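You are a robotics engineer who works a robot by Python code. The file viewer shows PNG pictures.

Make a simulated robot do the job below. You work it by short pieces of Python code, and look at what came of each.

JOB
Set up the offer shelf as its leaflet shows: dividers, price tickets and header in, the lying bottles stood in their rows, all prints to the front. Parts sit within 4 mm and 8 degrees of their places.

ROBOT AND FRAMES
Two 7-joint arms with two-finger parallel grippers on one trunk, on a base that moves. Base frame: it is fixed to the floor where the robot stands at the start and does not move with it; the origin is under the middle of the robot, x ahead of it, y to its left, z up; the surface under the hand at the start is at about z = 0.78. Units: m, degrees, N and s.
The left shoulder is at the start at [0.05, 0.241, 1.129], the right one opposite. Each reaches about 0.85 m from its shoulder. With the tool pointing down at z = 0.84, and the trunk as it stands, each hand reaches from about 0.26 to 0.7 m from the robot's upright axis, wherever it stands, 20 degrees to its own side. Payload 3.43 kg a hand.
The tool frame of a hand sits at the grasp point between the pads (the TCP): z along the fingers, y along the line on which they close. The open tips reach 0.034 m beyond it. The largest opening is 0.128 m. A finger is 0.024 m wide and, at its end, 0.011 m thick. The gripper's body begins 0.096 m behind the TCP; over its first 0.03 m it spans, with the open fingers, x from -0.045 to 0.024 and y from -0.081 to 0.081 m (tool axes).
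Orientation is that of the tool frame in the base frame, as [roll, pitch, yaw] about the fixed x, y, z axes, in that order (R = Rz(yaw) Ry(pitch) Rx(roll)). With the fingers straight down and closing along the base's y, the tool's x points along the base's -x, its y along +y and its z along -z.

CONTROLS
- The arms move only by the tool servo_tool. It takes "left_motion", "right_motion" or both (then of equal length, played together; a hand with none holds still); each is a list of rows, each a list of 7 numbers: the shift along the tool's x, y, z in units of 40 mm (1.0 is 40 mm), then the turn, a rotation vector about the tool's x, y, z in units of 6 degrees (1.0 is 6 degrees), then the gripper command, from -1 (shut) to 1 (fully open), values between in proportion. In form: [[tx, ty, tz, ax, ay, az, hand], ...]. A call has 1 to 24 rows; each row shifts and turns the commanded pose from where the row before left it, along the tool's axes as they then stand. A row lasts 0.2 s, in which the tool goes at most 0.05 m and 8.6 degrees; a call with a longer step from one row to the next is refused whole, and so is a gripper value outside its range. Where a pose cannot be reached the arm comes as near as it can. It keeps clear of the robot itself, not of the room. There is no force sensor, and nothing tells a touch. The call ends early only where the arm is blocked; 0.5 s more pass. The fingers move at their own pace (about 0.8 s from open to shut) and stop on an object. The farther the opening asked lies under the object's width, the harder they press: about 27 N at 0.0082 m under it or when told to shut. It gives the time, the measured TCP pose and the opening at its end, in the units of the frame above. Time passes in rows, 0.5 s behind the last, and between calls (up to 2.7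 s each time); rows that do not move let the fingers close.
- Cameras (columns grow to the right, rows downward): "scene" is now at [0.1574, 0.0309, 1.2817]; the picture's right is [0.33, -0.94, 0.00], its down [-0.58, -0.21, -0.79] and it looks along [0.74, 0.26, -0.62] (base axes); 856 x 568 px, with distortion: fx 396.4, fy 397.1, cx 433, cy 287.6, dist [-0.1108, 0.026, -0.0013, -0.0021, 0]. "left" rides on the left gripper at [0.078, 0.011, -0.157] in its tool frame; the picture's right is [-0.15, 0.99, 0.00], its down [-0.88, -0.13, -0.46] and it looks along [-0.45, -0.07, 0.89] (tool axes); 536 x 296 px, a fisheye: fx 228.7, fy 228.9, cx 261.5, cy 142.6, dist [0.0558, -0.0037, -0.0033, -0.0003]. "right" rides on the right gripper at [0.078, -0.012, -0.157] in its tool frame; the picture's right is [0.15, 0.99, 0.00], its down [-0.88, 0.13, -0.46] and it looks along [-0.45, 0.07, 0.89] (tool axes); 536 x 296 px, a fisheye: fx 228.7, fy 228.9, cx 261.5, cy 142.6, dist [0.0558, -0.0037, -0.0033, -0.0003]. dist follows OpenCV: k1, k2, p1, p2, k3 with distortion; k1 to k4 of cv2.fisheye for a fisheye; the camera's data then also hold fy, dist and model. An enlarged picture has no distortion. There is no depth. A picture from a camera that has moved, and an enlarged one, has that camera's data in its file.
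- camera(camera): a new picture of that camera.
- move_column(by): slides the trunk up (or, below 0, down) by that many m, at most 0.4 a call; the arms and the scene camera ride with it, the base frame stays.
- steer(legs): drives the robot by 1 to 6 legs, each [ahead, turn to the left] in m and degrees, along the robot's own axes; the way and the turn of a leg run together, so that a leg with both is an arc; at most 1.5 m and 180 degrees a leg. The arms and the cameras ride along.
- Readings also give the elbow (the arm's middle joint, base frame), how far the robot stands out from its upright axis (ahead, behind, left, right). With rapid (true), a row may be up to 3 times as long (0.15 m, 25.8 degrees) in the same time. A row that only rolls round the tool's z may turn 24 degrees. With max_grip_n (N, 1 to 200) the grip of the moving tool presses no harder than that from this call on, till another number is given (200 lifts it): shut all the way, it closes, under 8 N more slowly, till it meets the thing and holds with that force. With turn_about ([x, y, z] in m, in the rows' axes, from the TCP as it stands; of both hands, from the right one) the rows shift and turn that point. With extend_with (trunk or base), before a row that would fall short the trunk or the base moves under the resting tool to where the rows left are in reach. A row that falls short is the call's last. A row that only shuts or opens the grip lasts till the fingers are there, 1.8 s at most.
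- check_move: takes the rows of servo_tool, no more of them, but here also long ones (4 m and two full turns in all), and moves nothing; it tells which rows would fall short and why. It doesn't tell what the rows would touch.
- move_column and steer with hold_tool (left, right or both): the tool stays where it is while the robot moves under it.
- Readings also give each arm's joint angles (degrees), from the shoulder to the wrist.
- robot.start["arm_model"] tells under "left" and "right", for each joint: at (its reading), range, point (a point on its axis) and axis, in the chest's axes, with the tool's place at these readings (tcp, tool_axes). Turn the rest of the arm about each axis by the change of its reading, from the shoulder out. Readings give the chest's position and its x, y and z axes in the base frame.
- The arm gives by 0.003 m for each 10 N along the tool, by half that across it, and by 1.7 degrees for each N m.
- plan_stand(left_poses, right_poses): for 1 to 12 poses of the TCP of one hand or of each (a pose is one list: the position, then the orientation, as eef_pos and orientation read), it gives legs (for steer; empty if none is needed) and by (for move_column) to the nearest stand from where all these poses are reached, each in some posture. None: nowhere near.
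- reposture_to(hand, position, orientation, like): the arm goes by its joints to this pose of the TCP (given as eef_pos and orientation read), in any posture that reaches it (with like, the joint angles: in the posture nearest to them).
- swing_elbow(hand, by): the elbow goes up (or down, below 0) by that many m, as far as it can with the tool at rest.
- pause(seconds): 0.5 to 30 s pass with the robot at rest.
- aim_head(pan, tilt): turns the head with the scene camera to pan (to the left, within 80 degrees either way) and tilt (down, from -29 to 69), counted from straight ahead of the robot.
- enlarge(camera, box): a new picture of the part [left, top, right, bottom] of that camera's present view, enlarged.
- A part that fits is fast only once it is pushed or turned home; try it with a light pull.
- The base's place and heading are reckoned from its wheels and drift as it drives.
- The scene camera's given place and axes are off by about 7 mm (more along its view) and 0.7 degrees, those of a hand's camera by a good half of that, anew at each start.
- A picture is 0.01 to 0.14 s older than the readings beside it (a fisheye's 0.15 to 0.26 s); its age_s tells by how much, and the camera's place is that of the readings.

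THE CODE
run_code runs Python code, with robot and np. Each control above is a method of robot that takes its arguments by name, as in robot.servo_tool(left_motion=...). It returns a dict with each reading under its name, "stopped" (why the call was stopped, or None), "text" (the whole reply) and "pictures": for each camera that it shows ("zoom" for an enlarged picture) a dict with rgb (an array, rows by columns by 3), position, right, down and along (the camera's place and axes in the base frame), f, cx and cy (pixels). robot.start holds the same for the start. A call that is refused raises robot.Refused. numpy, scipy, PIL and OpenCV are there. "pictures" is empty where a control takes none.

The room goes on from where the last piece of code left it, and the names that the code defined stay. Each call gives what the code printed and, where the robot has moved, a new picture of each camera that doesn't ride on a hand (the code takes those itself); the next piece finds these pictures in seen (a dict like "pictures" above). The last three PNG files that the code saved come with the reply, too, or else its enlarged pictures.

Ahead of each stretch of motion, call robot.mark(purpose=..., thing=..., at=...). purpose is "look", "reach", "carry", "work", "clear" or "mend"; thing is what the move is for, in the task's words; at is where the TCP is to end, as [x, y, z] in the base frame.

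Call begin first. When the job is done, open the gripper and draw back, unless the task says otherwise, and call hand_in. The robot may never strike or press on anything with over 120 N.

Request:
begin()

```text
The code runs in /workdir/runs/start0.
time_s: 0.0
left_eef_pos: [0.3738, 0.2345, 1.1939]
left_orientation: [-179.9, 0.0, -179.9]
left_opening: 0.128
left_joint angles: [135.1, 45.5, -92.9, 94.8, 126.2, -115.2, 56.9]
left_elbow: [0.2127, 0.4506, 1.2919]
right_eef_pos: [0.4843, -0.1548, 1.1818]
right_orientation: [179.9, 0.1, 180.0]
right_opening: 0.1281
right_joint angles: [121.8, 23.8, -86.6, 67.8, -67.5, 115.2, -130.0]
right_elbow: [0.2963, -0.3454, 1.2835]
trunk travel left (down, up): [-0.3, 0.101]
robot x, y, heading: [-0.0009, -0.0016, 0.1]
stands out: [0.532, 0.28, 0.512, 0.413]
chest position: [0.0003, -0.0001, 1.1284]
chest axes: [[1.0, 0.0, 0.0], [0.0, 1.0, 0.0], [0.0, 0.0, 1.0]]
head pan, tilt: [19.5, 38.0]
at 0 s; pictures: scene
```

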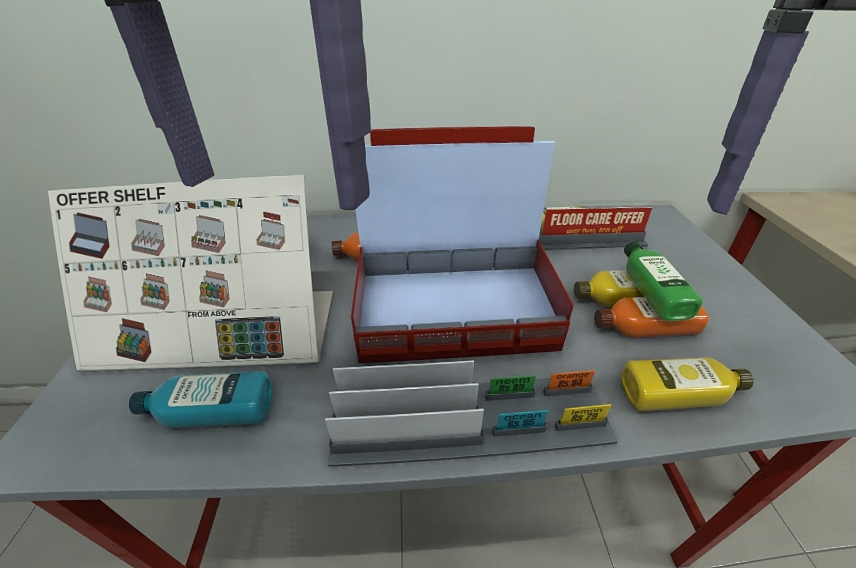

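```python
from PIL import Image
import cv2
print(robot.start.keys())
print(robot.start['arm_model'])
def sv(p,name):
    Image.fromarray(np.asarray(p['rgb']).astype(np.uint8)).save(name)
def zoom(box,name,cam='scene'):
    r=robot.enlarge(camera=cam,box=box)
    p=r['pictures']['zoom']; sv(p,name); return p
z1=zoom([40,170,330,380],'z1.png')
print({k:v for k,v in z1.items() if k!='rgb'}, z1['rgb'].shape)
z2=zoom([50,195,190,290],'z2.png')
z3=zoom([170,185,310,280],'z3.png')
```

```text
dict_keys(['stopped', 'text', 'time_s', 'left_eef_pos', 'left_orientation', 'left_opening', 'left_joint angles', 'left_elbow', 'right_eef_pos', 'right_orientation', 'right_opening', 'right_joint angles', 'right_elbow', 'trunk travel left (down, up)', 'robot x, y, heading', 'stands out', 'chest position', 'chest axes', 'head pan, tilt', 'pictures', 'arm_model'])
{'left': {'at': [135.1, 45.54, -92.87, 94.83, 126.18, -115.17, 56.92], 'range': [[-66.0, 170.0], [-23.0, 147.0], [-147.0, 147.0], [2.0, 144.0], [-164.0, 164.0], [-115.0, 115.0], [-172.0, 172.0]], 'point': [[0.05, 0.1768, 0.0], [0.05, 0.2412, 0.0], [0.096, 0.3075, 0.0461], [0.2141, 0.4484, 0.1632], [0.2723, 0.3888, 0.2148], [0.3734, 0.2343, 0.3017], [0.3734, 0.2343, 0.2467]], 'axis': [[0.0, -1.0, 0.0], [-0.7083, 0.0, 0.7059], [-0.4944, -0.7137, -0.4961], [0.6822, 0.0351, -0.7304], [-0.4951, 0.7572, -0.4261], [-0.837, -0.5472, 0.0002], [-0.0003, 0.0009, 1.0]], 'slides': [False, False, False, False, False, False, False], 'tcp': [0.3734, 0.2341, 0.0657], 'tool_axes': [[-1.0, -0.0017, -0.0003], [-0.0017, 1.0, -0.0009], [0.0003, -0.0009, -1.0]]}, 'right': {'at': [121.78, 23.8, -86.56, 67.76, -67.49, 115.16, -130.0], 'range': [[-66.0, 170.0], [-23.0, 147.0], [-147.0, 147.0], [2.0, 144.0], [-164.0, 164.0], [-115.0, 115.0], [-172.0, 172.0]],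 'point': [[0.05, -0.1767, 0.0], [0.05, -0.2411, 0.0], [0.1223, -0.2787, 0.0448], [0.2973, -0.348, 0.1546], [0.3653, -0.2959, 0.2024], [0.484, -0.1545, 0.2893], [0.484, -0.1545, 0.2343]], 'axis': [[0.0, -1.0, 0.0], [0.5266, 0.0, -0.8501], [0.7778, -0.4035, 0.4818], [-0.5462, -0.0549, 0.8358], [0.582, 0.6927, 0.4259], [-0.7656, 0.6433, 0.0], [0.0005, 0.0006, -1.0]], 'slides': [False, False, False, False, False, False, False], 'tcp': [0.4841, -0.1544, 0.0533], 'tool_axes': [[-1.0, 0.0006, -0.0005], [0.0006, 1.0, 0.0006], [0.0005, 0.0006, -1.0]]}}
{'position': array([0.1574, 0.0309, 1.2817]), 'right': array([ 0.3331, -0.9429,  0.    ]), 'down': array([-0.5808, -0.2052, -0.7878]), 'along': array([ 0.7428,  0.2624, -0.616 ]), 'f': 973.5, 'cx': 1086.7, 'cy': 316.4, 'age_s': 0.034} (569, 856, 3)
at 0 s; pictures: z1.png, z2.png, z3.png
```

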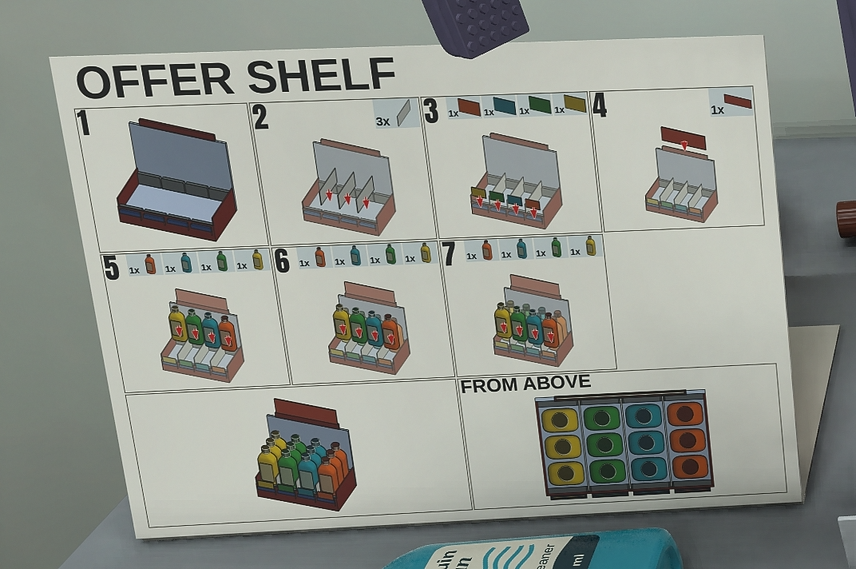

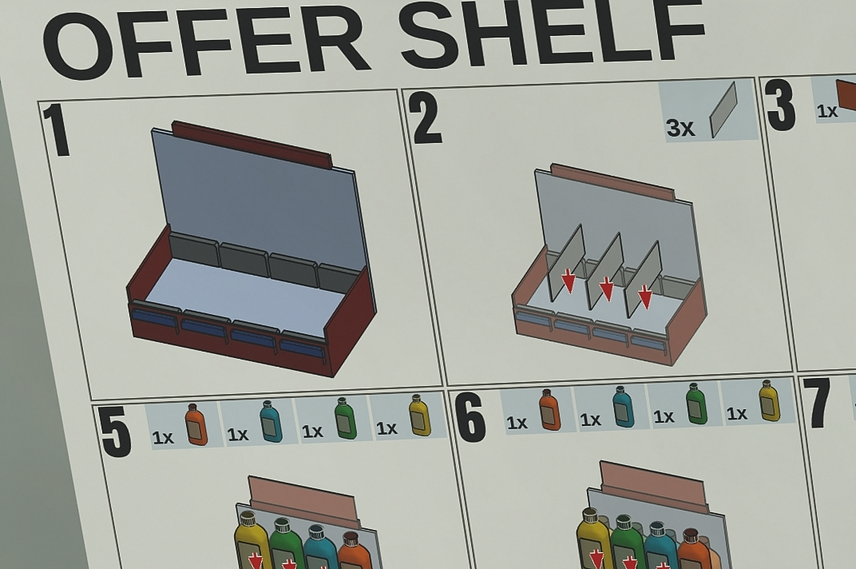

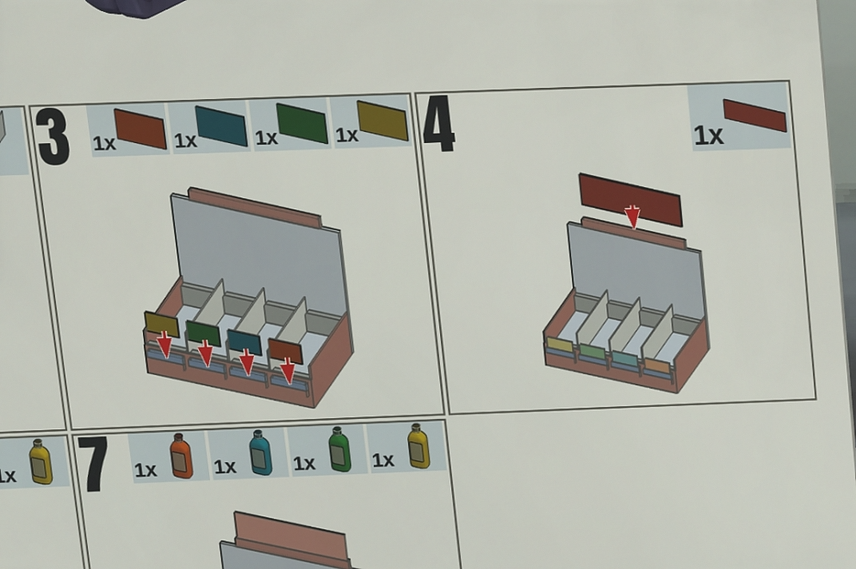

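```python
z1=zoom([60,250,190,370],'z1.png')
z2=zoom([180,250,310,370],'z2.png')
z3=zoom([325,110,595,380],'z3.png')
```

```text
at 0 s; pictures: z1.png, z2.png, z3.png
```

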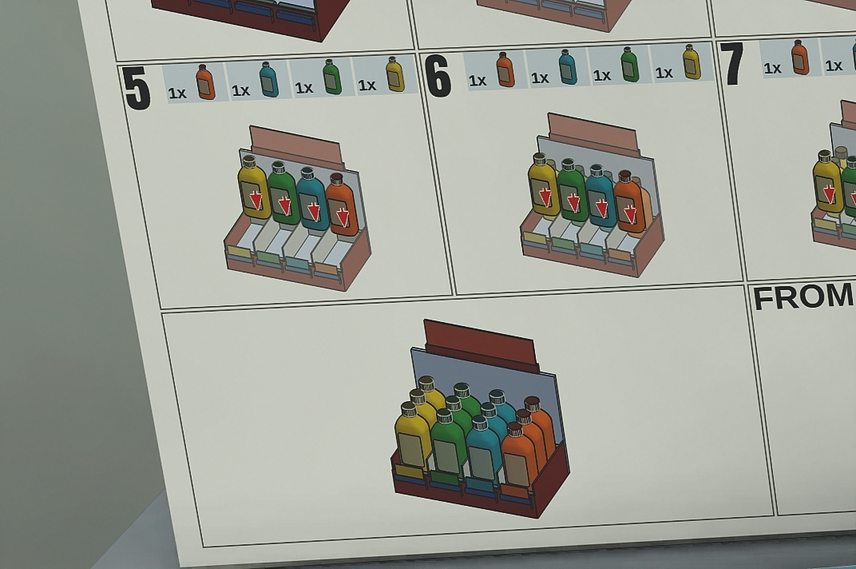

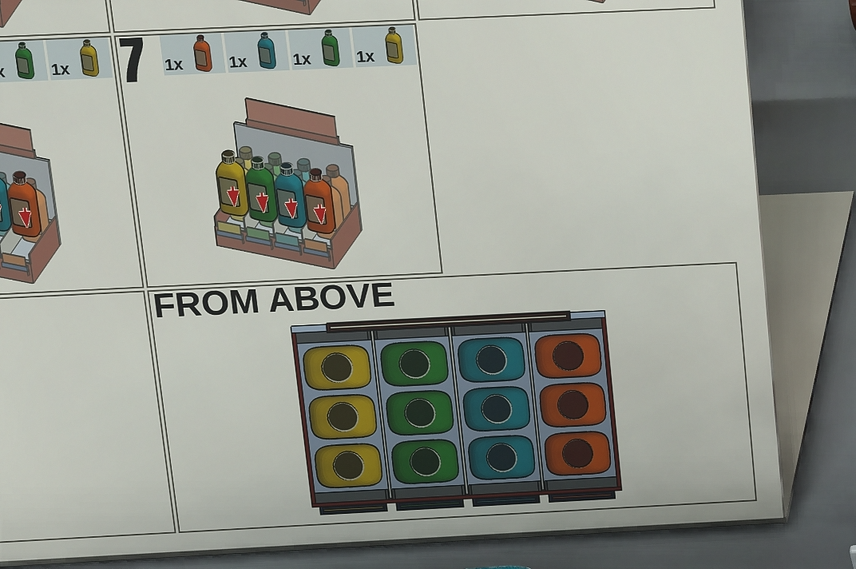

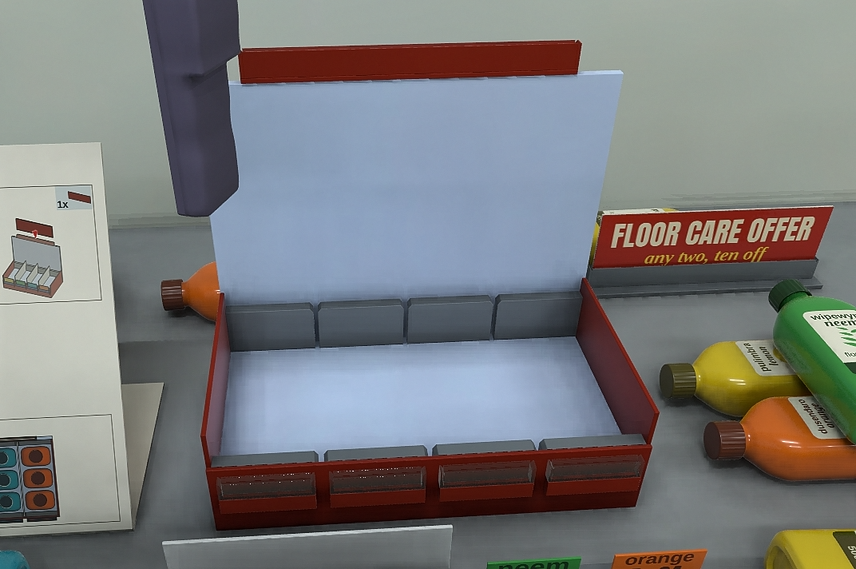

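```python
z1=zoom([340,230,590,380],'z1.png')
z2=zoom([315,340,635,480],'z2.png')
z3=zoom([530,185,780,425],'z3.png')
```

```text
at 0 s; pictures: z1.png, z2.png, z3.png
```

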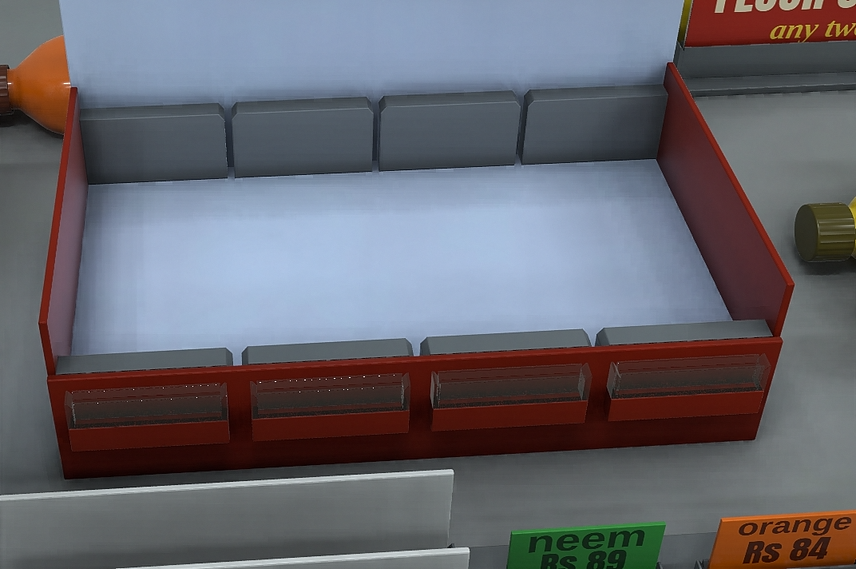

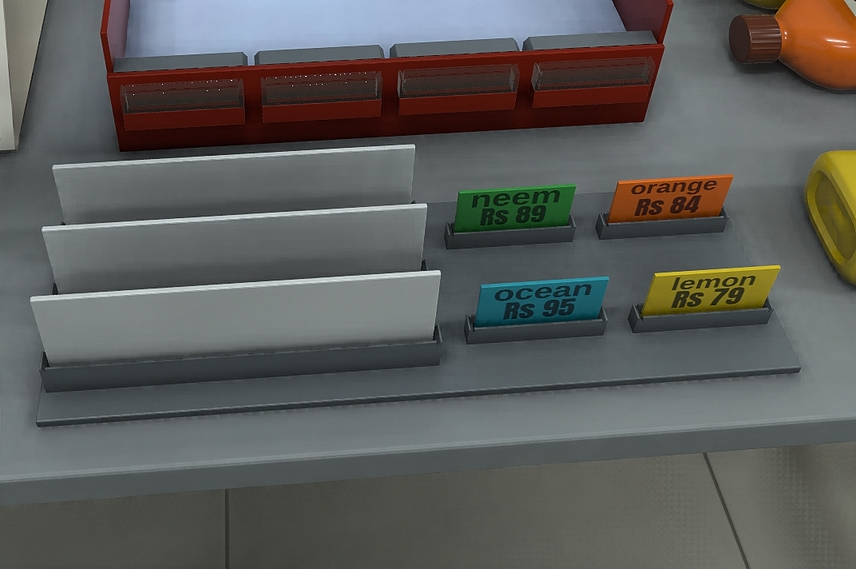

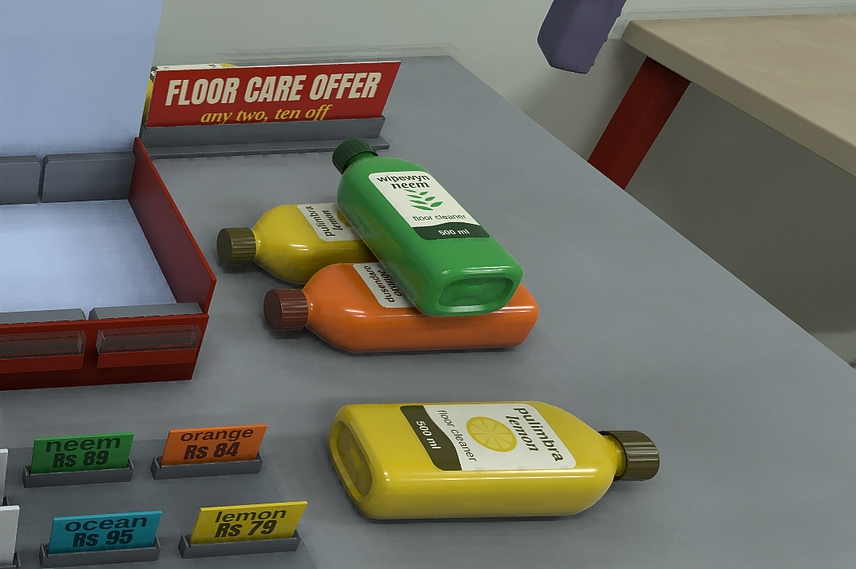

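```python
def cam(c,name=None,up=2):
    r=robot.camera(camera=c); p=r['pictures'][c]
    if name:
        im=Image.fromarray(np.asarray(p['rgb']).astype(np.uint8))
        if up!=1: im=im.resize((im.width*up,im.height*up),Image.LANCZOS)
        im.save(name)
    return p
L0=cam('left','L.png'); R0=cam('right','R.png'); S0=cam('scene','S.png',2)
for p in (L0,R0,S0): print({k:v for k,v in p.items() if k!='rgb'})
```

```text
{'position': array([0.2958, 0.2452, 1.3521]), 'right': array([ 0.1453,  0.9894, -0.0021]), 'down': array([ 0.8802, -0.1283,  0.4568]), 'along': array([ 0.4517, -0.0682, -0.8895]), 'f': 228.7, 'cx': 261.5, 'cy': 142.6, 'fy': 228.9, 'dist': array([ 0.0558, -0.0037, -0.0033, -0.0003]), 'model': 'fisheye', 'age_s': 0.208}
{'position': array([ 0.4078, -0.1672,  1.3397]), 'right': array([-1.452e-01,  9.894e-01,  1.000e-04]), 'down': array([0.8803, 0.1291, 0.4566]), 'along': array([ 0.4517,  0.0664, -0.8896]), 'f': 228.7, 'cx': 261.5, 'cy': 142.6, 'fy': 228.9, 'dist': array([ 0.0558, -0.0037, -0.0033, -0.0003]), 'model': 'fisheye', 'age_s': 0.212}
{'position': array([0.1574, 0.0309, 1.2817]), 'right': array([ 0.3331, -0.9429,  0.    ]), 'down': array([-0.5808, -0.2052, -0.7878]), 'along': array([ 0.7428,  0.2624, -0.616 ]), 'f': 396.4, 'cx': 433.0, 'cy': 287.6, 'fy': 397.1, 'dist': array([-0.1108,  0.026 , -0.0013, -0.0021,  0.    ]), 'model': 'radial', 'age_s': 0.034}
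at 0 s; pictures: L.png, R.png, S.png
```

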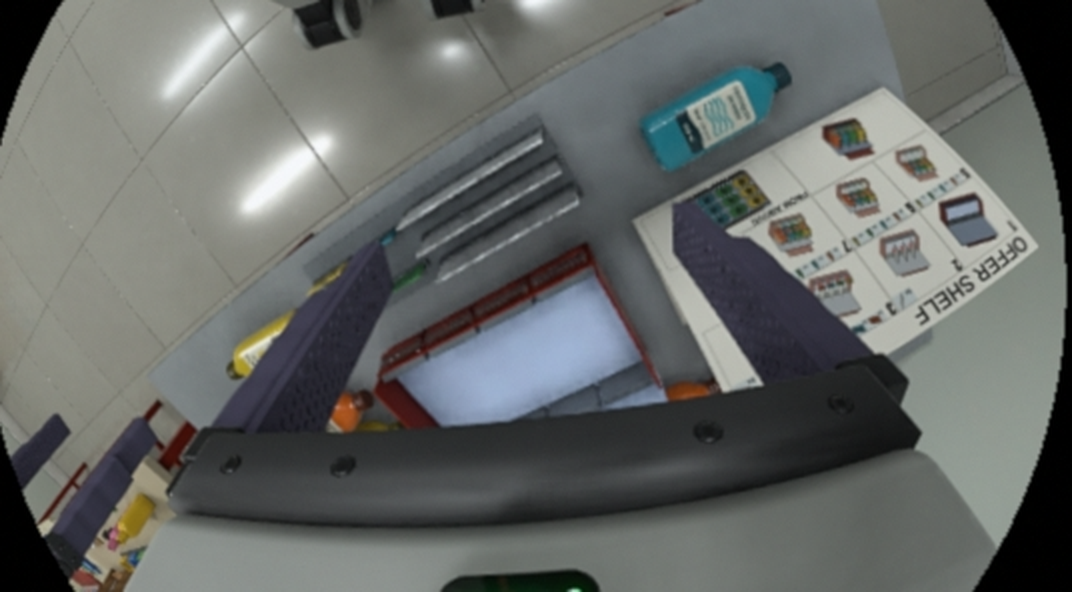

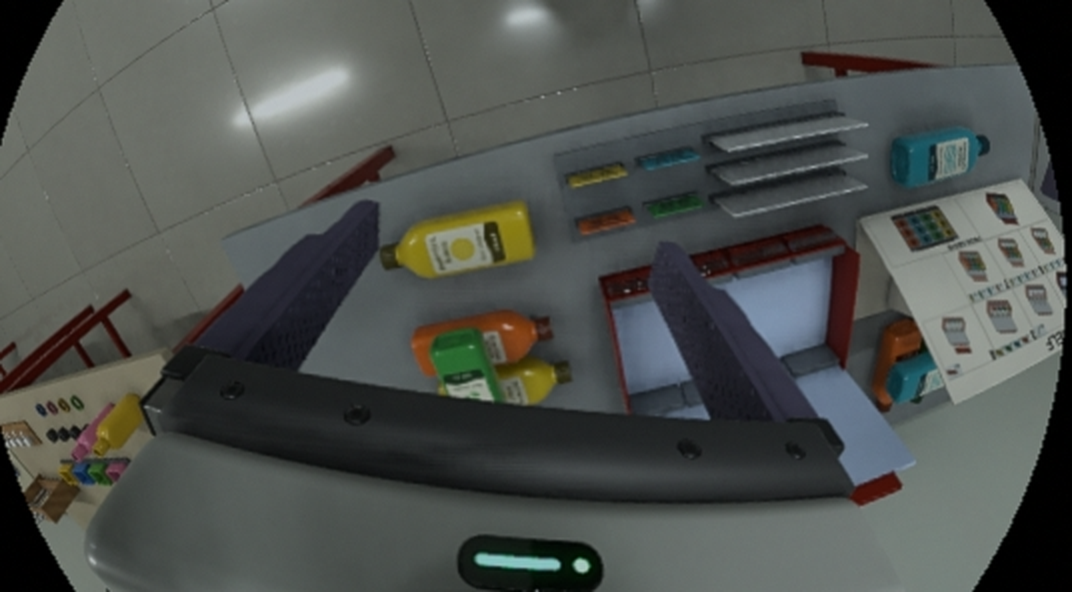

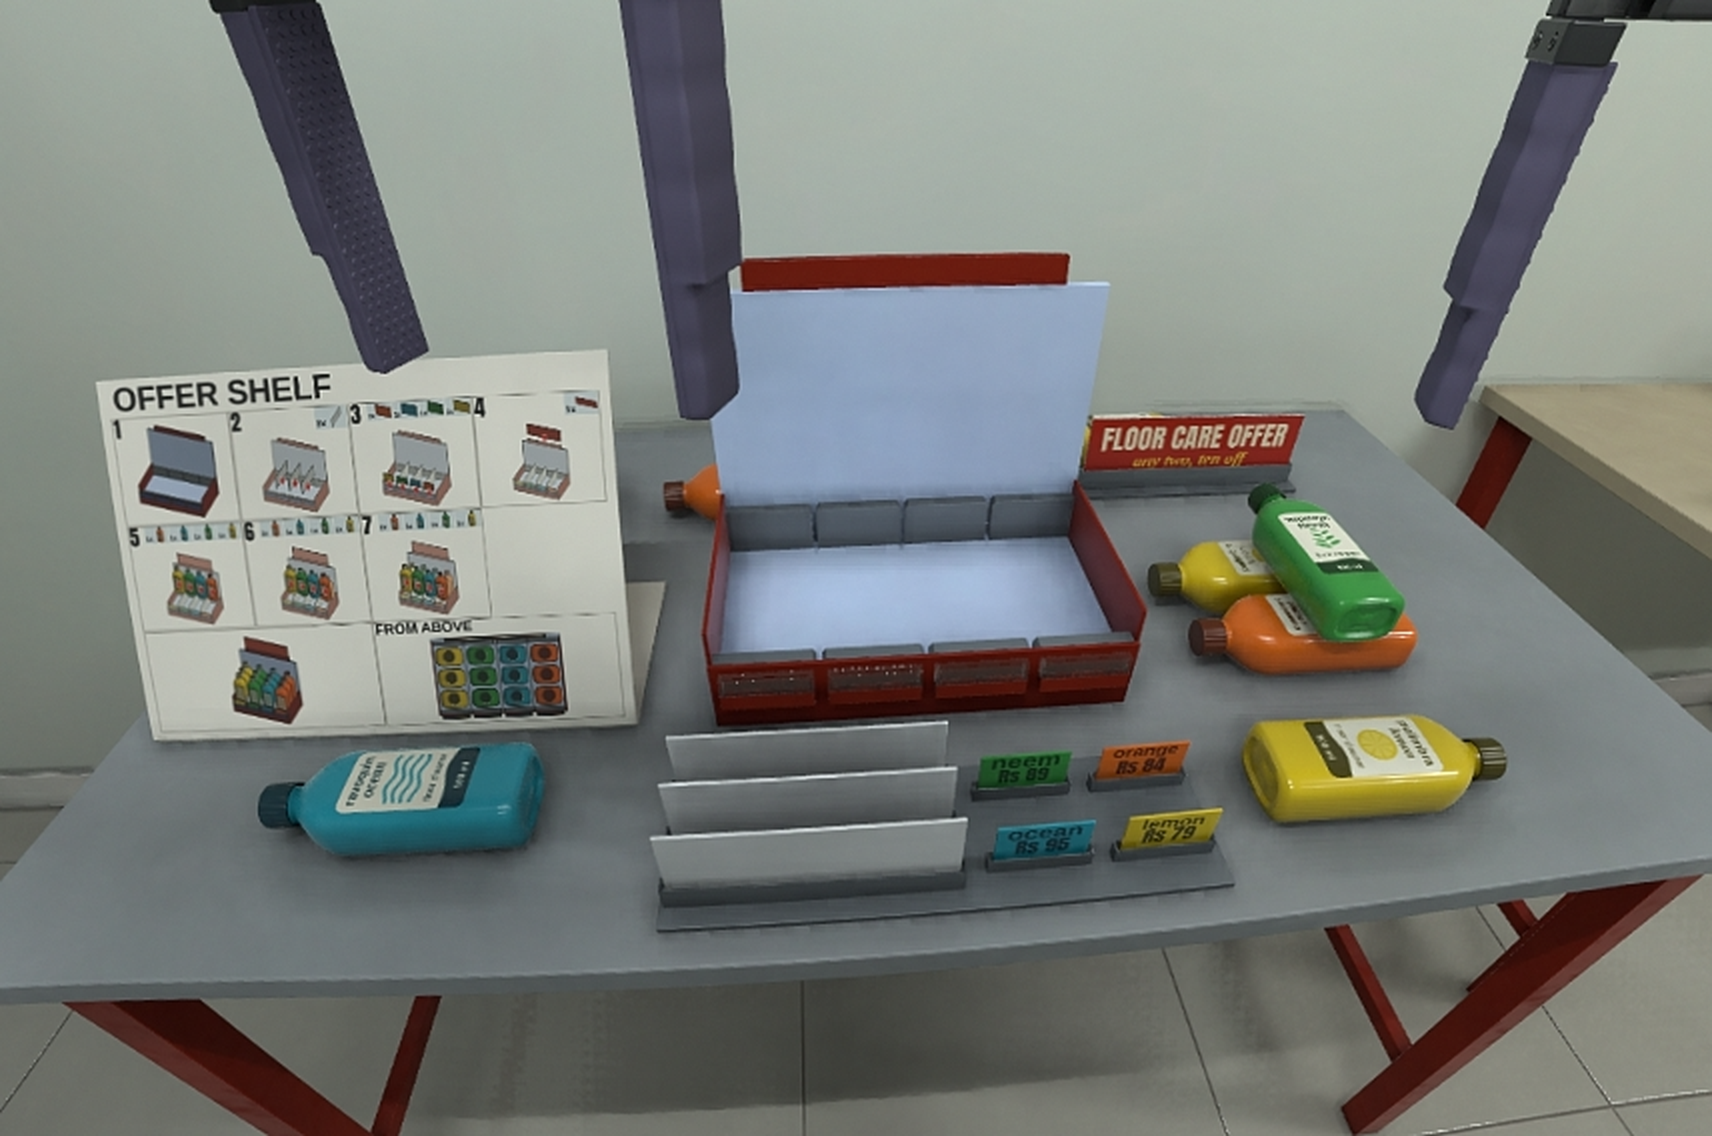

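```python
from scipy.spatial.transform import Rotation as Rot
from scipy.optimize import least_squares
np.set_printoptions(precision=4,suppress=True,linewidth=150)
def camR(p):
    R=np.stack([p['right'],p['down'],p['along']],1).astype(float)
    U,_,Vt=np.linalg.svd(R); return U@Vt
def Kmat(p): return np.array([[p['f'],0,p['cx']],[0,p.get('fy',p['f']),p['cy']],[0,0,1.]])
def camray(p,u,v):
    pt=np.array([[[u,v]]],float); m=p.get('model')
    if m=='fisheye':
        x=(u-p['cx'])/p['f']; y=(v-p['cy'])/p['fy']; td=np.hypot(x,y); k=p['dist']; th=td
        for _ in range(20):
            f=th*(1+k[0]*th**2+k[1]*th**4+k[2]*th**6+k[3]*th**8)-td
            df=1+3*k[0]*th**2+5*k[1]*th**4+7*k[2]*th**6+9*k[3]*th**8
            th-=f/df
        s=np.sin(th)/max(td,1e-9); return np.array([x*s,y*s,np.cos(th)])
    if m=='radial':
        q=cv2.undistortPointsIter(pt,Kmat(p),np.array(p['dist'],float),None,None,(3,100,1e-10))[0,0]
    else: q=[(u-p['cx'])/p['f'],(v-p['cy'])/p.get('fy',p['f'])]
    d=np.array([q[0],q[1],1.]); return d/np.linalg.norm(d)
def ray(p,u,v): return np.array(p['position'],float), camR(p)@camray(p,u,v)
def onz(p,u,v,z):
    o,d=ray(p,u,v); return o+d*(z-o[2])/d[2]
def onplane(p,u,v,P,n):
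    o,d=ray(p,u,v); return o+d*((np.array(P)-o)@n)/(d@n)
def projc(p,Xc):
    m=p.get('model')
    if m=='fisheye':
        r=np.hypot(Xc[:,0],Xc[:,1]); th=np.arctan2(r,Xc[:,2]); k=p['dist']
        td=th*(1+k[0]*th**2+k[1]*th**4+k[2]*th**6+k[3]*th**8); s=td/np.maximum(r,1e-12)
        return np.stack([p['cx']+p['f']*Xc[:,0]*s,p['cy']+p['fy']*Xc[:,1]*s],1)
    x=Xc[:,0]/Xc[:,2]; y=Xc[:,1]/Xc[:,2]
    if m=='radial':
        k1,k2,p1,p2,k3=p['dist']; r2=x*x+y*y; g=1+k1*r2+k2*r2**2+k3*r2**3
        x,y=x*g+2*p1*x*y+p2*(r2+2*x*x), y*g+p1*(r2+2*y*y)+2*p2*x*y
    return np.stack([p['cx']+p['f']*x,p['cy']+p.get('fy',p['f'])*y],1)
def proj(p,X):
    X=np.atleast_2d(np.array(X,float)); return projc(p,(X-p['position'])@camR(p))
def tri(obs):
    A=np.zeros((3,3)); b=np.zeros(3); rs=[]
    for p,u,v in obs:
        o,d=ray(p,u,v); M=np.eye(3)-np.outer(d,d); A+=M; b+=M@o; rs.append((o,M))
    X=np.linalg.solve(A,b); return X,[round(float(np.linalg.norm(M@(X-o))),4) for o,M in rs]
for n,(u,v) in dict(tfl=(0,988),tfm=(800,960),tfr=(1700,857),tbr=(1343,405),tb=(640,428),trayFL=(718,724),trayFR=(1125,700),rackFL=(657,931),rackFR=(1234,886),leafL=(153,741),leafR=(637,723),hdrL=(1085,499),hdrR=(1296,491)).items():
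    print(n,onz(S0,u/2-.25,v/2-.25,0.78))
zr=zoom([380,120,536,260],'z1.png','right')
zr2=zoom([270,30,450,140],'z2.png','right')
zl=zoom([170,40,350,220],'z3.png','left')
```

```text
tfl [0.1541 0.6348 0.78  ]
tfm [0.3689 0.1508 0.78  ]
tfr [ 0.6444 -0.4774  0.78  ]
tbr [ 1.3963 -0.297   0.78  ]
tb [0.9677 0.6453 0.78  ]
trayFL [0.532  0.2945 0.78  ]
trayFR [ 0.6722 -0.0253  0.78  ]
rackFL [0.3542 0.248  0.78  ]
rackFR [ 0.514  -0.1185  0.78  ]
leafL [0.3369 0.7482 0.78  ]
leafR [0.5094 0.3592 0.78  ]
hdrL [0.9876 0.0492 0.78  ]
hdrR [ 1.0999 -0.2017  0.78  ]
at 0 s; pictures: z1.png, z2.png, z3.png
```

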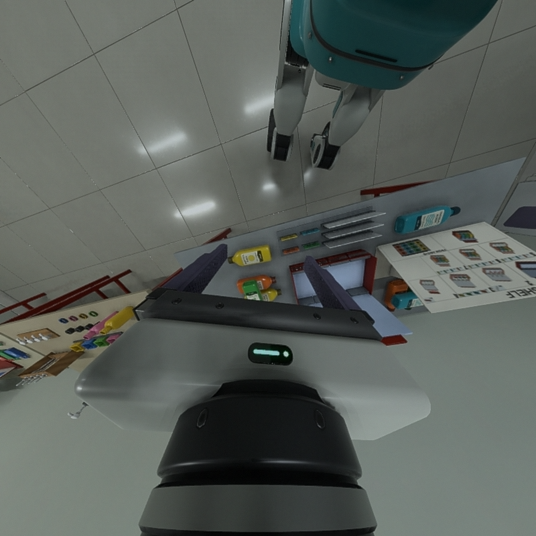

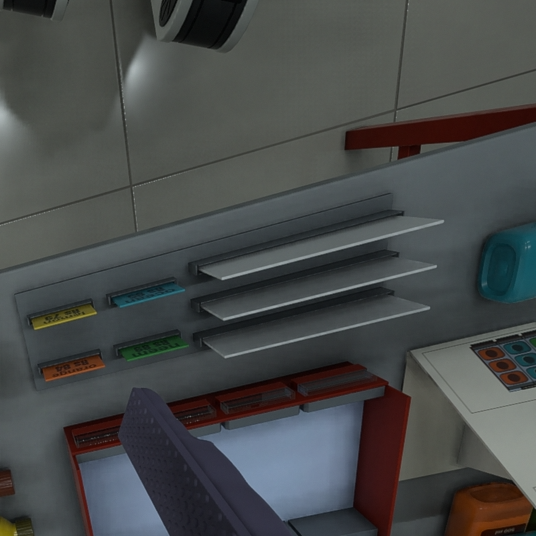

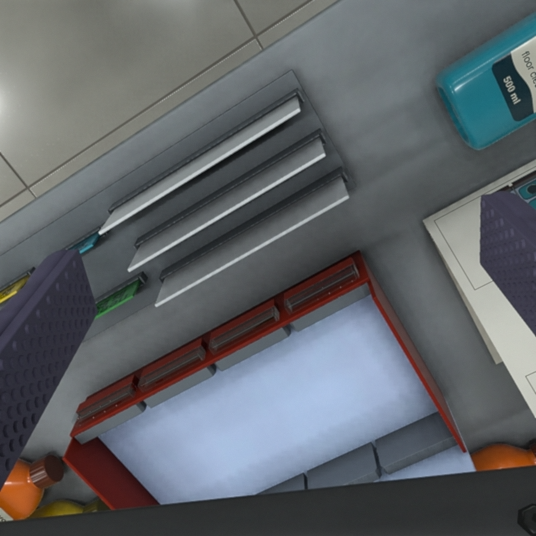

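```python
zr=zoom([425,150,485,210],'z1.png','right')
print({k:v for k,v in zr.items() if k!='rgb'})
zr2=zoom([190,90,300,210],'z2.png','right')
zl=zoom([520,185,680,270],'z3.png','scene')
```

```text
{'position': array([ 0.4078, -0.1672,  1.3397]), 'right': array([-0.1452,  0.9894,  0.0001]), 'down': array([0.8803, 0.1291, 0.4566]), 'along': array([ 0.4517,  0.0664, -0.8896]), 'f': 931.8, 'cx': -780.4, 'cy': 51.8, 'age_s': 0.212}
at 0 s; pictures: z1.png, z2.png, z3.png
```

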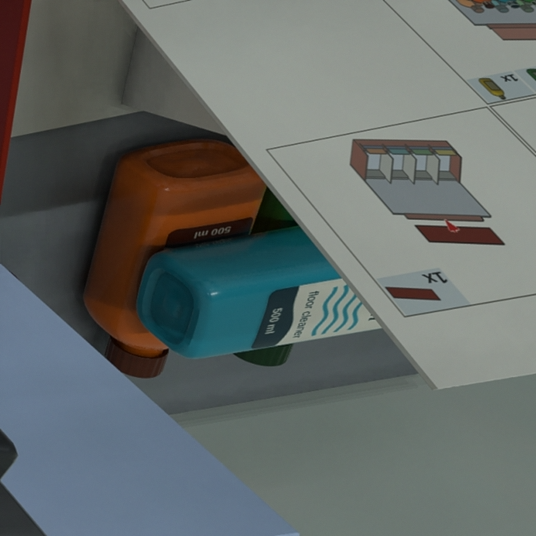

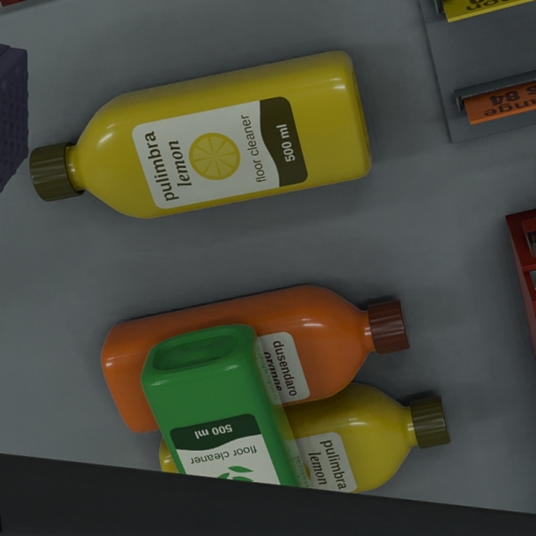

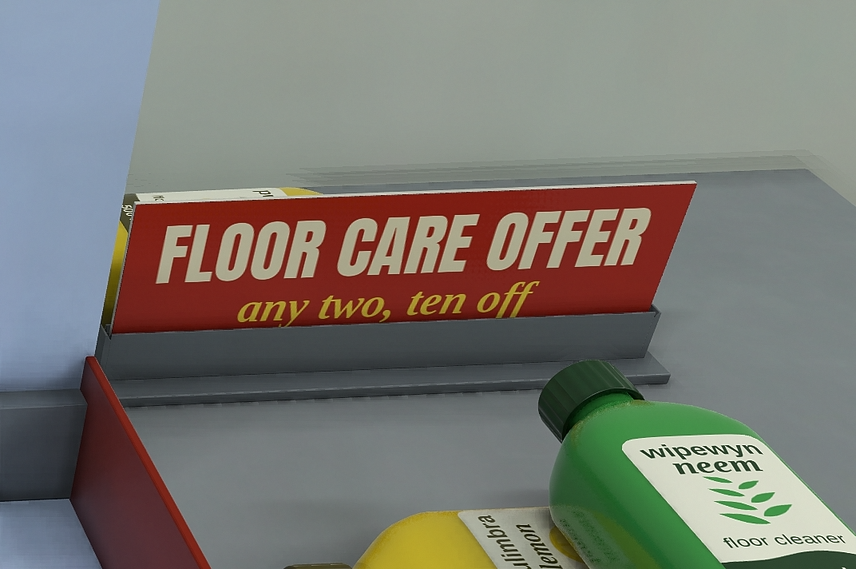

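```python
th=np.radians(23.6)
def T2(X): 
    X=np.array(X); return np.array([X[0]*np.cos(th)+X[1]*np.sin(th),-X[0]*np.sin(th)+X[1]*np.cos(th),X[2]])
for n,(u,v) in dict(wallL=(10,808),wallL2=(60,806),wallR=(1700,700),wallR2=(1650,708),legR=(1355,1130)).items():
    print(n,T2(onz(S0,u/2,v/2,0)))
for n,(u,v) in dict(tfl=(0,988),tfm=(800,960),tfr=(1700,857),tbr=(1343,405),tb=(640,428),tr=(1700,720),tl=(10,870),tl2=(130,725),trayFL=(718,724),trayFR=(1125,700),rackFL=(657,931),rackFR=(1234,886),leafL=(153,741),leafR=(637,723),leafB=(665,583),hdrL=(1085,499),hdrR=(1296,491),side=(1482,388),side2=(1712,540)).items():
    print(n,T2(onz(S0,u/2-.25,v/2-.25,0.78)))
# triangulate
print('leaf top R',tri([(S0,606/2,350/2),(R0,953/2,404/2)]))
X,e=tri([(S0,606/2,350/2),(R0,953/2,404/2)]);print(T2(X))
X,e=tri([(S0,97/2,381/2),(L0,1039/2,246/2)]);print('leaf top L',T2(X),e)
X,e=tri([(S0,637/2,723/2),(L0,633/2,220/2),(R0,858/2,219/2)]);print('leaf bot R',T2(X),e)
X,e=tri([(S0,732/2,293/2),(R0,914/2,463/2)]);print('back top L',T2(X),e)
X,e=tri([(S0,742/2,259/2),(R0,900/2,485/2)]);print('holder top L',T2(X),e)
X,e=tri([(S0,1234/2,886/2),(R0,555/2,154/2)]);print('rack FR',T2(X),e)
zw=zoom([120,0,300,60],'z1.png','left')
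zw2=zoom([0,110,130,296],'z2.png','right')
```

```text
wallL [1.137  1.6595 0.    ]
wallL2 [1.1382 1.5533 0.    ]
wallR [ 1.1558 -2.1222  0.    ]
wallR2 [ 1.1462 -1.9657  0.    ]
legR [ 0.4311 -0.7713  0.    ]
tfl [0.3953 0.5201 0.78  ]
tfm [ 0.3984 -0.0095  0.78  ]
tfr [ 0.3994 -0.6954  0.78  ]
tbr [ 1.1606 -0.8311  0.78  ]
tb [1.1451 0.204  0.78  ]
tr [ 0.5258 -0.828   0.78  ]
tl [0.4838 0.5839 0.78  ]
tl2 [0.6278 0.5851 0.78  ]
trayFL [0.6054 0.0569 0.78  ]
trayFR [ 0.6058 -0.2923  0.78  ]
rackFL [0.4239 0.0855 0.78  ]
rackFR [ 0.4236 -0.3144  0.78  ]
leafL [0.6082 0.5507 0.78  ]
leafR [0.6106 0.1252 0.78  ]
leafB [0.7992 0.125  0.78  ]
hdrL [ 0.9247 -0.3503  0.78  ]
hdrR [ 0.9271 -0.6252  0.78  ]
side [ 1.219  -1.1259  0.78  ]
side2 [ 0.7892 -1.1277  0.78  ]
leaf top R (array([0.651 , 0.4227, 1.0387]), [0.0032, 0.0032])
[0.7658 0.1267 1.0387]
leaf top L [0.787  0.5706 1.0326] [0.0029, 0.0029]
leaf bot R [0.6123 0.1262 0.777 ] [0.0007, 0.0014, 0.0018]
back top L [0.7763 0.0253 1.0817] [0.0017, 0.0017]
holder top L [0.8116 0.0158 1.0906] [0.0055, 0.0055]
rack FR [ 0.417  -0.3072  0.7928] [0.0006, 0.0006]
at 0 s; pictures: z1.png, z2.png
```

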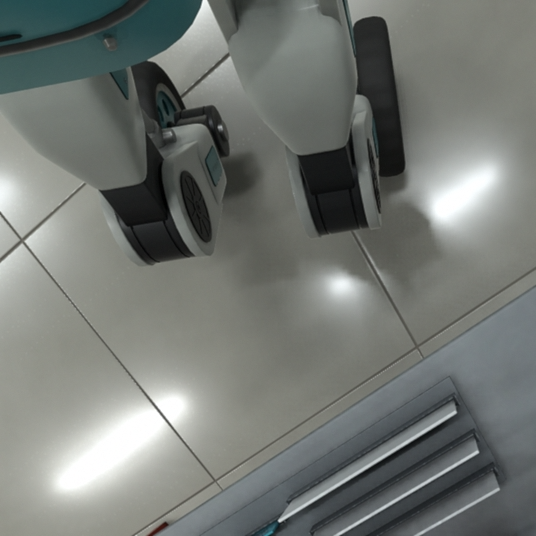

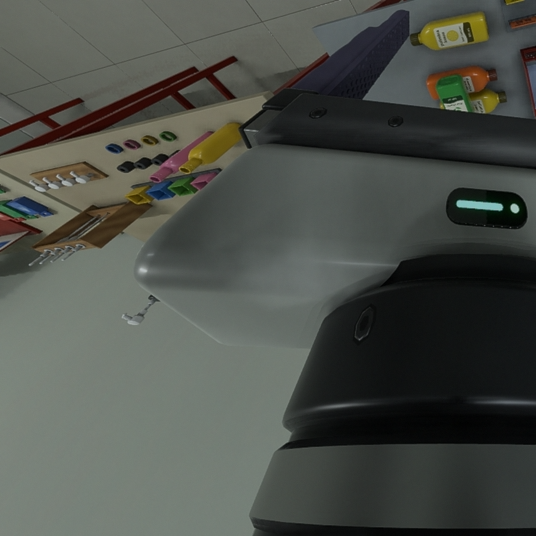

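```python
WL=zoom([0,0,536,296],'z1.png','left')
WR=zoom([0,0,536,296],'z2.png','right')
for p in (WL,WR): print({k:v for k,v in p.items() if k!='rgb'})
for nm,p in (('z1.png',WL),('z2.png',WR)):
    im=Image.fromarray(p['rgb']); im.resize((im.width*2,im.height*2),Image.LANCZOS).save(nm)
print(robot.start['text'])
```

```text
{'position': array([0.2958, 0.2452, 1.3521]), 'right': array([ 0.1453,  0.9894, -0.0021]), 'down': array([ 0.8802, -0.1283,  0.4568]), 'along': array([ 0.4517, -0.0682, -0.8895]), 'f': 125.0, 'cx': 267.8, 'cy': 267.8, 'age_s': 0.208}
{'position': array([ 0.4078, -0.1672,  1.3397]), 'right': array([-0.1452,  0.9894,  0.0001]), 'down': array([0.8803, 0.1291, 0.4566]), 'along': array([ 0.4517,  0.0664, -0.8896]), 'f': 125.0, 'cx': 267.8, 'cy': 267.8, 'age_s': 0.212}
time_s: 0.0
left_eef_pos: [0.3738, 0.2345, 1.1939]
left_orientation: [-179.9, 0.0, -179.9]
left_opening: 0.128
left_joint angles: [135.1, 45.5, -92.9, 94.8, 126.2, -115.2, 56.9]
left_elbow: [0.2127, 0.4506, 1.2919]
right_eef_pos: [0.4843, -0.1548, 1.1818]
right_orientation: [179.9, 0.1, 180.0]
right_opening: 0.1281
right_joint angles: [121.8, 23.8, -86.6, 67.8, -67.5, 115.2, -130.0]
right_elbow: [0.2963, -0.3454, 1.2835]
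trunk travel left (down, up): [-0.3, 0.101]
robot x, y, heading: [-0.0009, -0.0016, 0.1]
stands out: [0.532, 0.28, 0.512, 0.413]
chest position: [0.0003, -0.0001, 1.1284]
chest axes: [[1.0, 0.0, 0.0], [0.0, 1.0, 0.0], [0.0, 0.0, 1.0]]
head pan, tilt: [19.5, 38.0]
at 0 s; pictures: z1.png, z2.png
```

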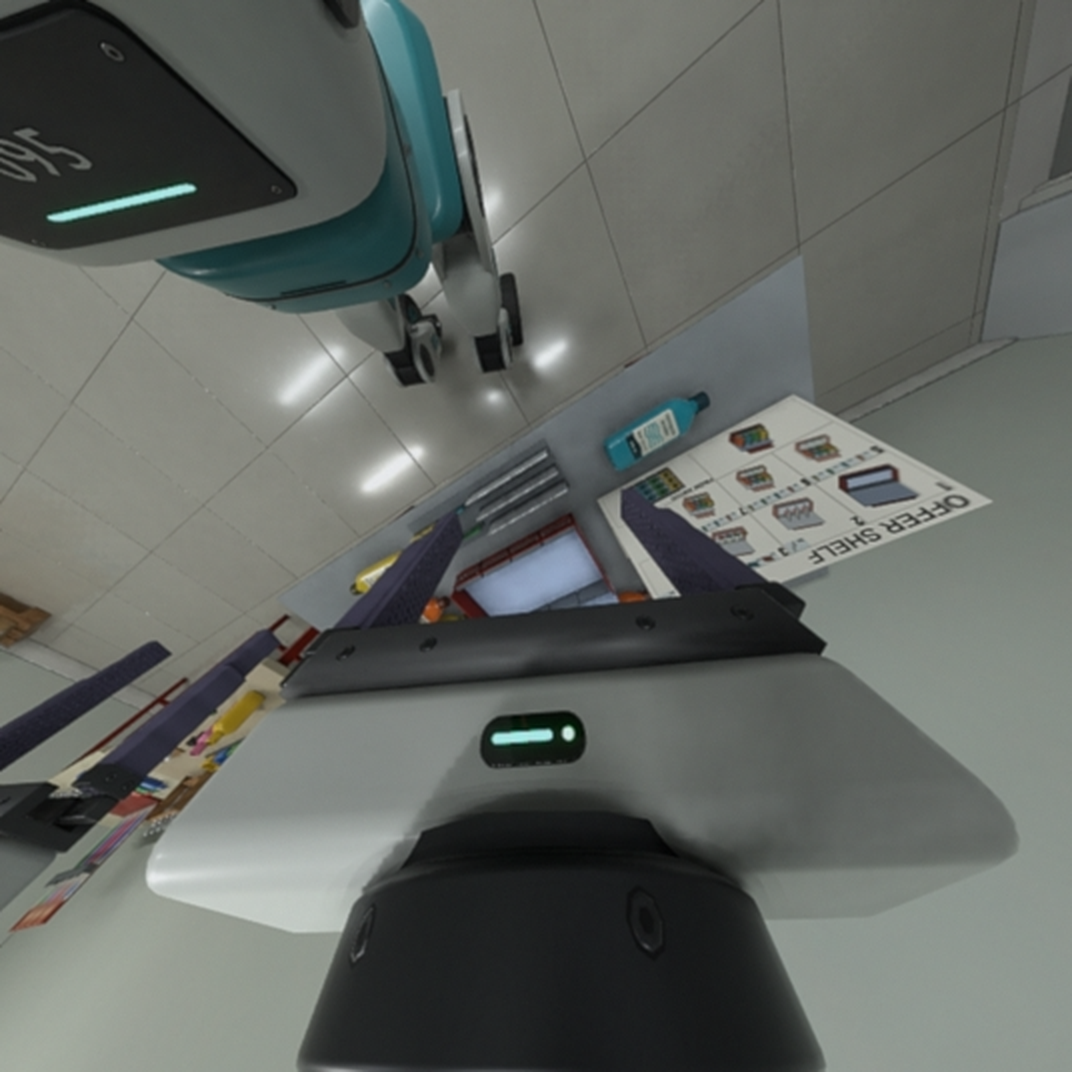

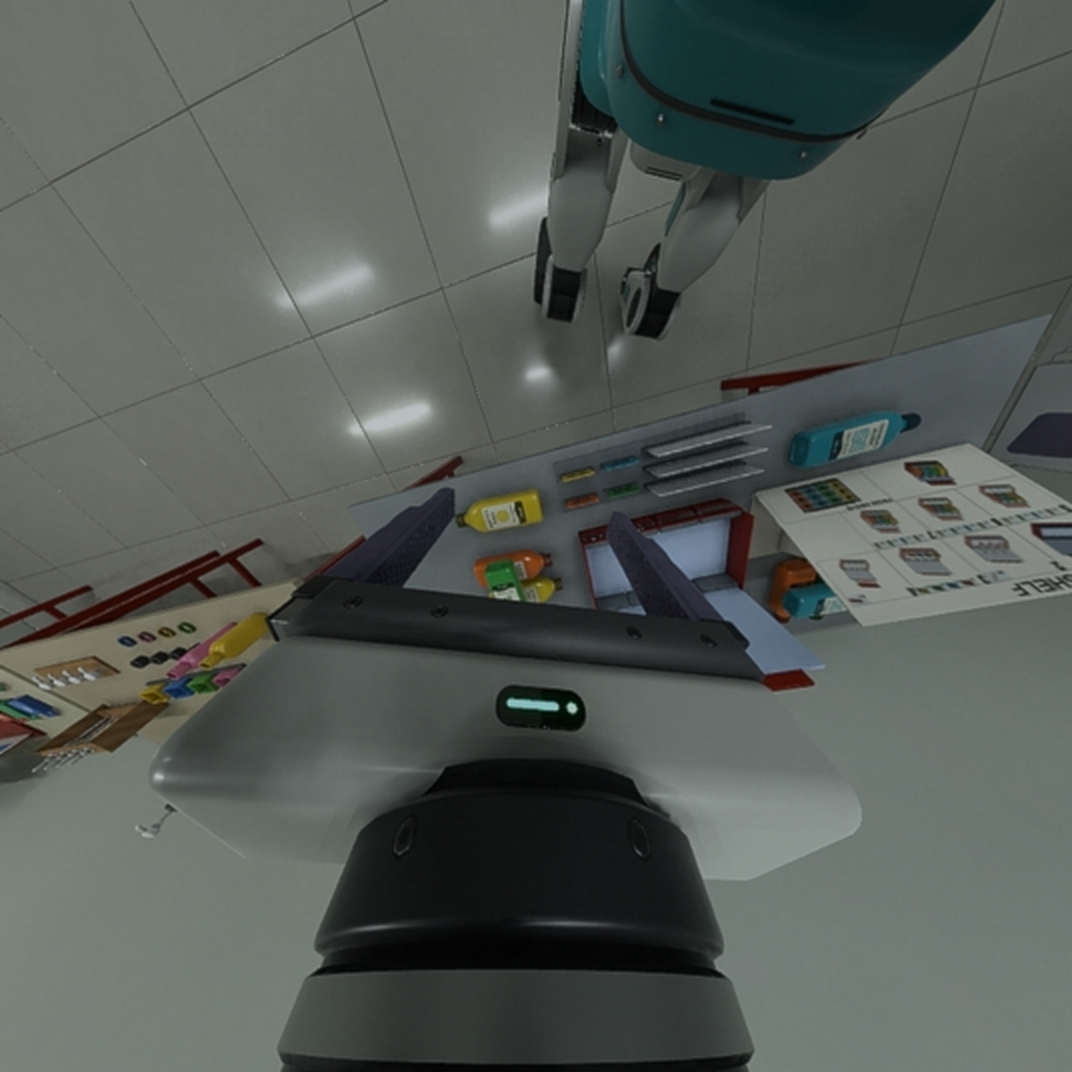

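```python
for n,(a,b) in dict(slotR=((283,295),(712,103)),slotL=((345,283),(794,120)),kneeR=((412,383),(562,321)),kneeL=((495,370),(648,337)),screwL=((362,294),(804,154))).items():
    print(n,tri([(WL,a[0]/2,a[1]/2),(WR,b[0]/2,b[1]/2)]))
AM=robot.start['arm_model']
def fk_all(hand,q):
    m=AM[hand]; R=np.eye(3); t=np.zeros(3); pts=[]; axs=[]
    for i in range(7):
        p=np.array(m['point'][i]); a=np.array(m['axis'][i]); a=a/np.linalg.norm(a)
        pts.append(R@p+t); axs.append(R@a)
        ang=np.radians(q[i]-m['at'][i]); K=np.array([[0,-a[2],a[1]],[a[2],0,-a[0]],[-a[1],a[0],0]])
        Ri=np.eye(3)+np.sin(ang)*K+(1-np.cos(ang))*K@K
        t=R@(p-Ri@p)+t; R=R@Ri
    return R@np.array(m['tcp'])+t, R@np.array(m['tool_axes']).T, np.array(pts), np.array(axs)
for h in ('left','right'):
    p,R,pts,axs=fk_all(h,[0,0,0,0,0,0,0]); print(h,p,'\n',R,'\n',pts,'\n',axs)
```

```text
slotR (array([ 0.1324, -0.0412,  0.9483]), [0.0016, 0.0016])
slotL (array([0.133 , 0.0392, 0.9505]), [0.0004, 0.0004])
kneeR (array([ 0.1786, -0.1264,  0.442 ]), [0.0056, 0.0056])
kneeL (array([0.1761, 0.133 , 0.4188]), [0.0017, 0.0017])
screwL (array([0.1502, 0.0584, 0.9556]), [0.0034, 0.0034])
left [ 0.0499  0.2413 -0.846 ] 
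 [[-1.      0.      0.0001]
 [ 0.      1.     -0.    ]
 [-0.0001 -0.     -1.    ]] 
 [[ 0.05    0.1768  0.    ]
 [ 0.05    0.2412  0.    ]
 [ 0.05    0.2412 -0.0929]
 [ 0.07    0.2412 -0.31  ]
 [ 0.05    0.2412 -0.4059]
 [ 0.0499  0.2413 -0.61  ]
 [ 0.0499  0.2413 -0.665 ]] 
 [[ 0.     -1.      0.    ]
 [ 1.      0.     -0.    ]
 [ 0.      0.      1.    ]
 [-0.     -1.      0.    ]
 [-0.     -0.      1.    ]
 [-0.0001 -1.     -0.    ]
 [-0.0001  0.      1.    ]]
right [ 0.05   -0.2412 -0.8461] 
 [[-1.     -0.0001  0.0001]
 [-0.0001  1.      0.    ]
 [-0.0001  0.     -1.    ]] 
 [[ 0.05   -0.1767  0.    ]
 [ 0.05   -0.2411  0.    ]
 [ 0.05   -0.2412 -0.093 ]
 [ 0.07   -0.2412 -0.31  ]
 [ 0.0499 -0.2411 -0.406 ]
 [ 0.0499 -0.2412 -0.6101]
 [ 0.05   -0.2412 -0.6651]] 
 [[ 0.     -1.      0.    ]
 [-1.      0.      0.0001]
 [-0.0001  0.     -1.    ]
 [ 0.     -1.     -0.    ]
 [ 0.     -0.     -1.    ]
 [-0.     -1.     -0.    ]
 [ 0.0001  0.     -1.    ]]
at 0 s; pictures: none, as the robot has not moved
```

```python
import time
def warp(p,origin,ax1,ax2,n1,n2,step):
    # image with columns along ax1, rows along ax2
    a,b=np.meshgrid(np.arange(n1)*step,np.arange(n2)*step)
    X=np.array(origin)[None]+a.reshape(-1,1)*np.array(ax1)+b.reshape(-1,1)*np.array(ax2)
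    Xc=(X-p['position'])@camR(p); uv=projc(p,Xc); uv[Xc[:,2]<0.01]=-10
    uv=uv.reshape(n2,n1,2).astype(np.float32)
    return cv2.remap(np.asarray(p['rgb']).astype(np.uint8),uv[...,0],uv[...,1],cv2.INTER_CUBIC)
ims=[]
for p in (WL,WR):
    im=warp(p,[0.4,0.4,0.77],[0,-1,0],[-1,0,0],800,700,0.001).copy()
    for k in range(0,800,100):
        cv2.line(im,(k,0),(k,700),(255,255,0),1); cv2.putText(im,'%.1f'%(0.4-k/1000),(k+2,12),0,0.45,(255,0,0),1)
    for k in range(0,700,100):
        cv2.line(im,(0,k),(800,k),(255,255,0),1); cv2.putText(im,'%.1f'%(0.4-k/1000),(2,k+25),0,0.45,(255,0,0),1)
    ims.append(im)
Image.fromarray(np.hstack(ims)).save('z1.png')
```

```text
at 0 s; pictures: z1.png
```

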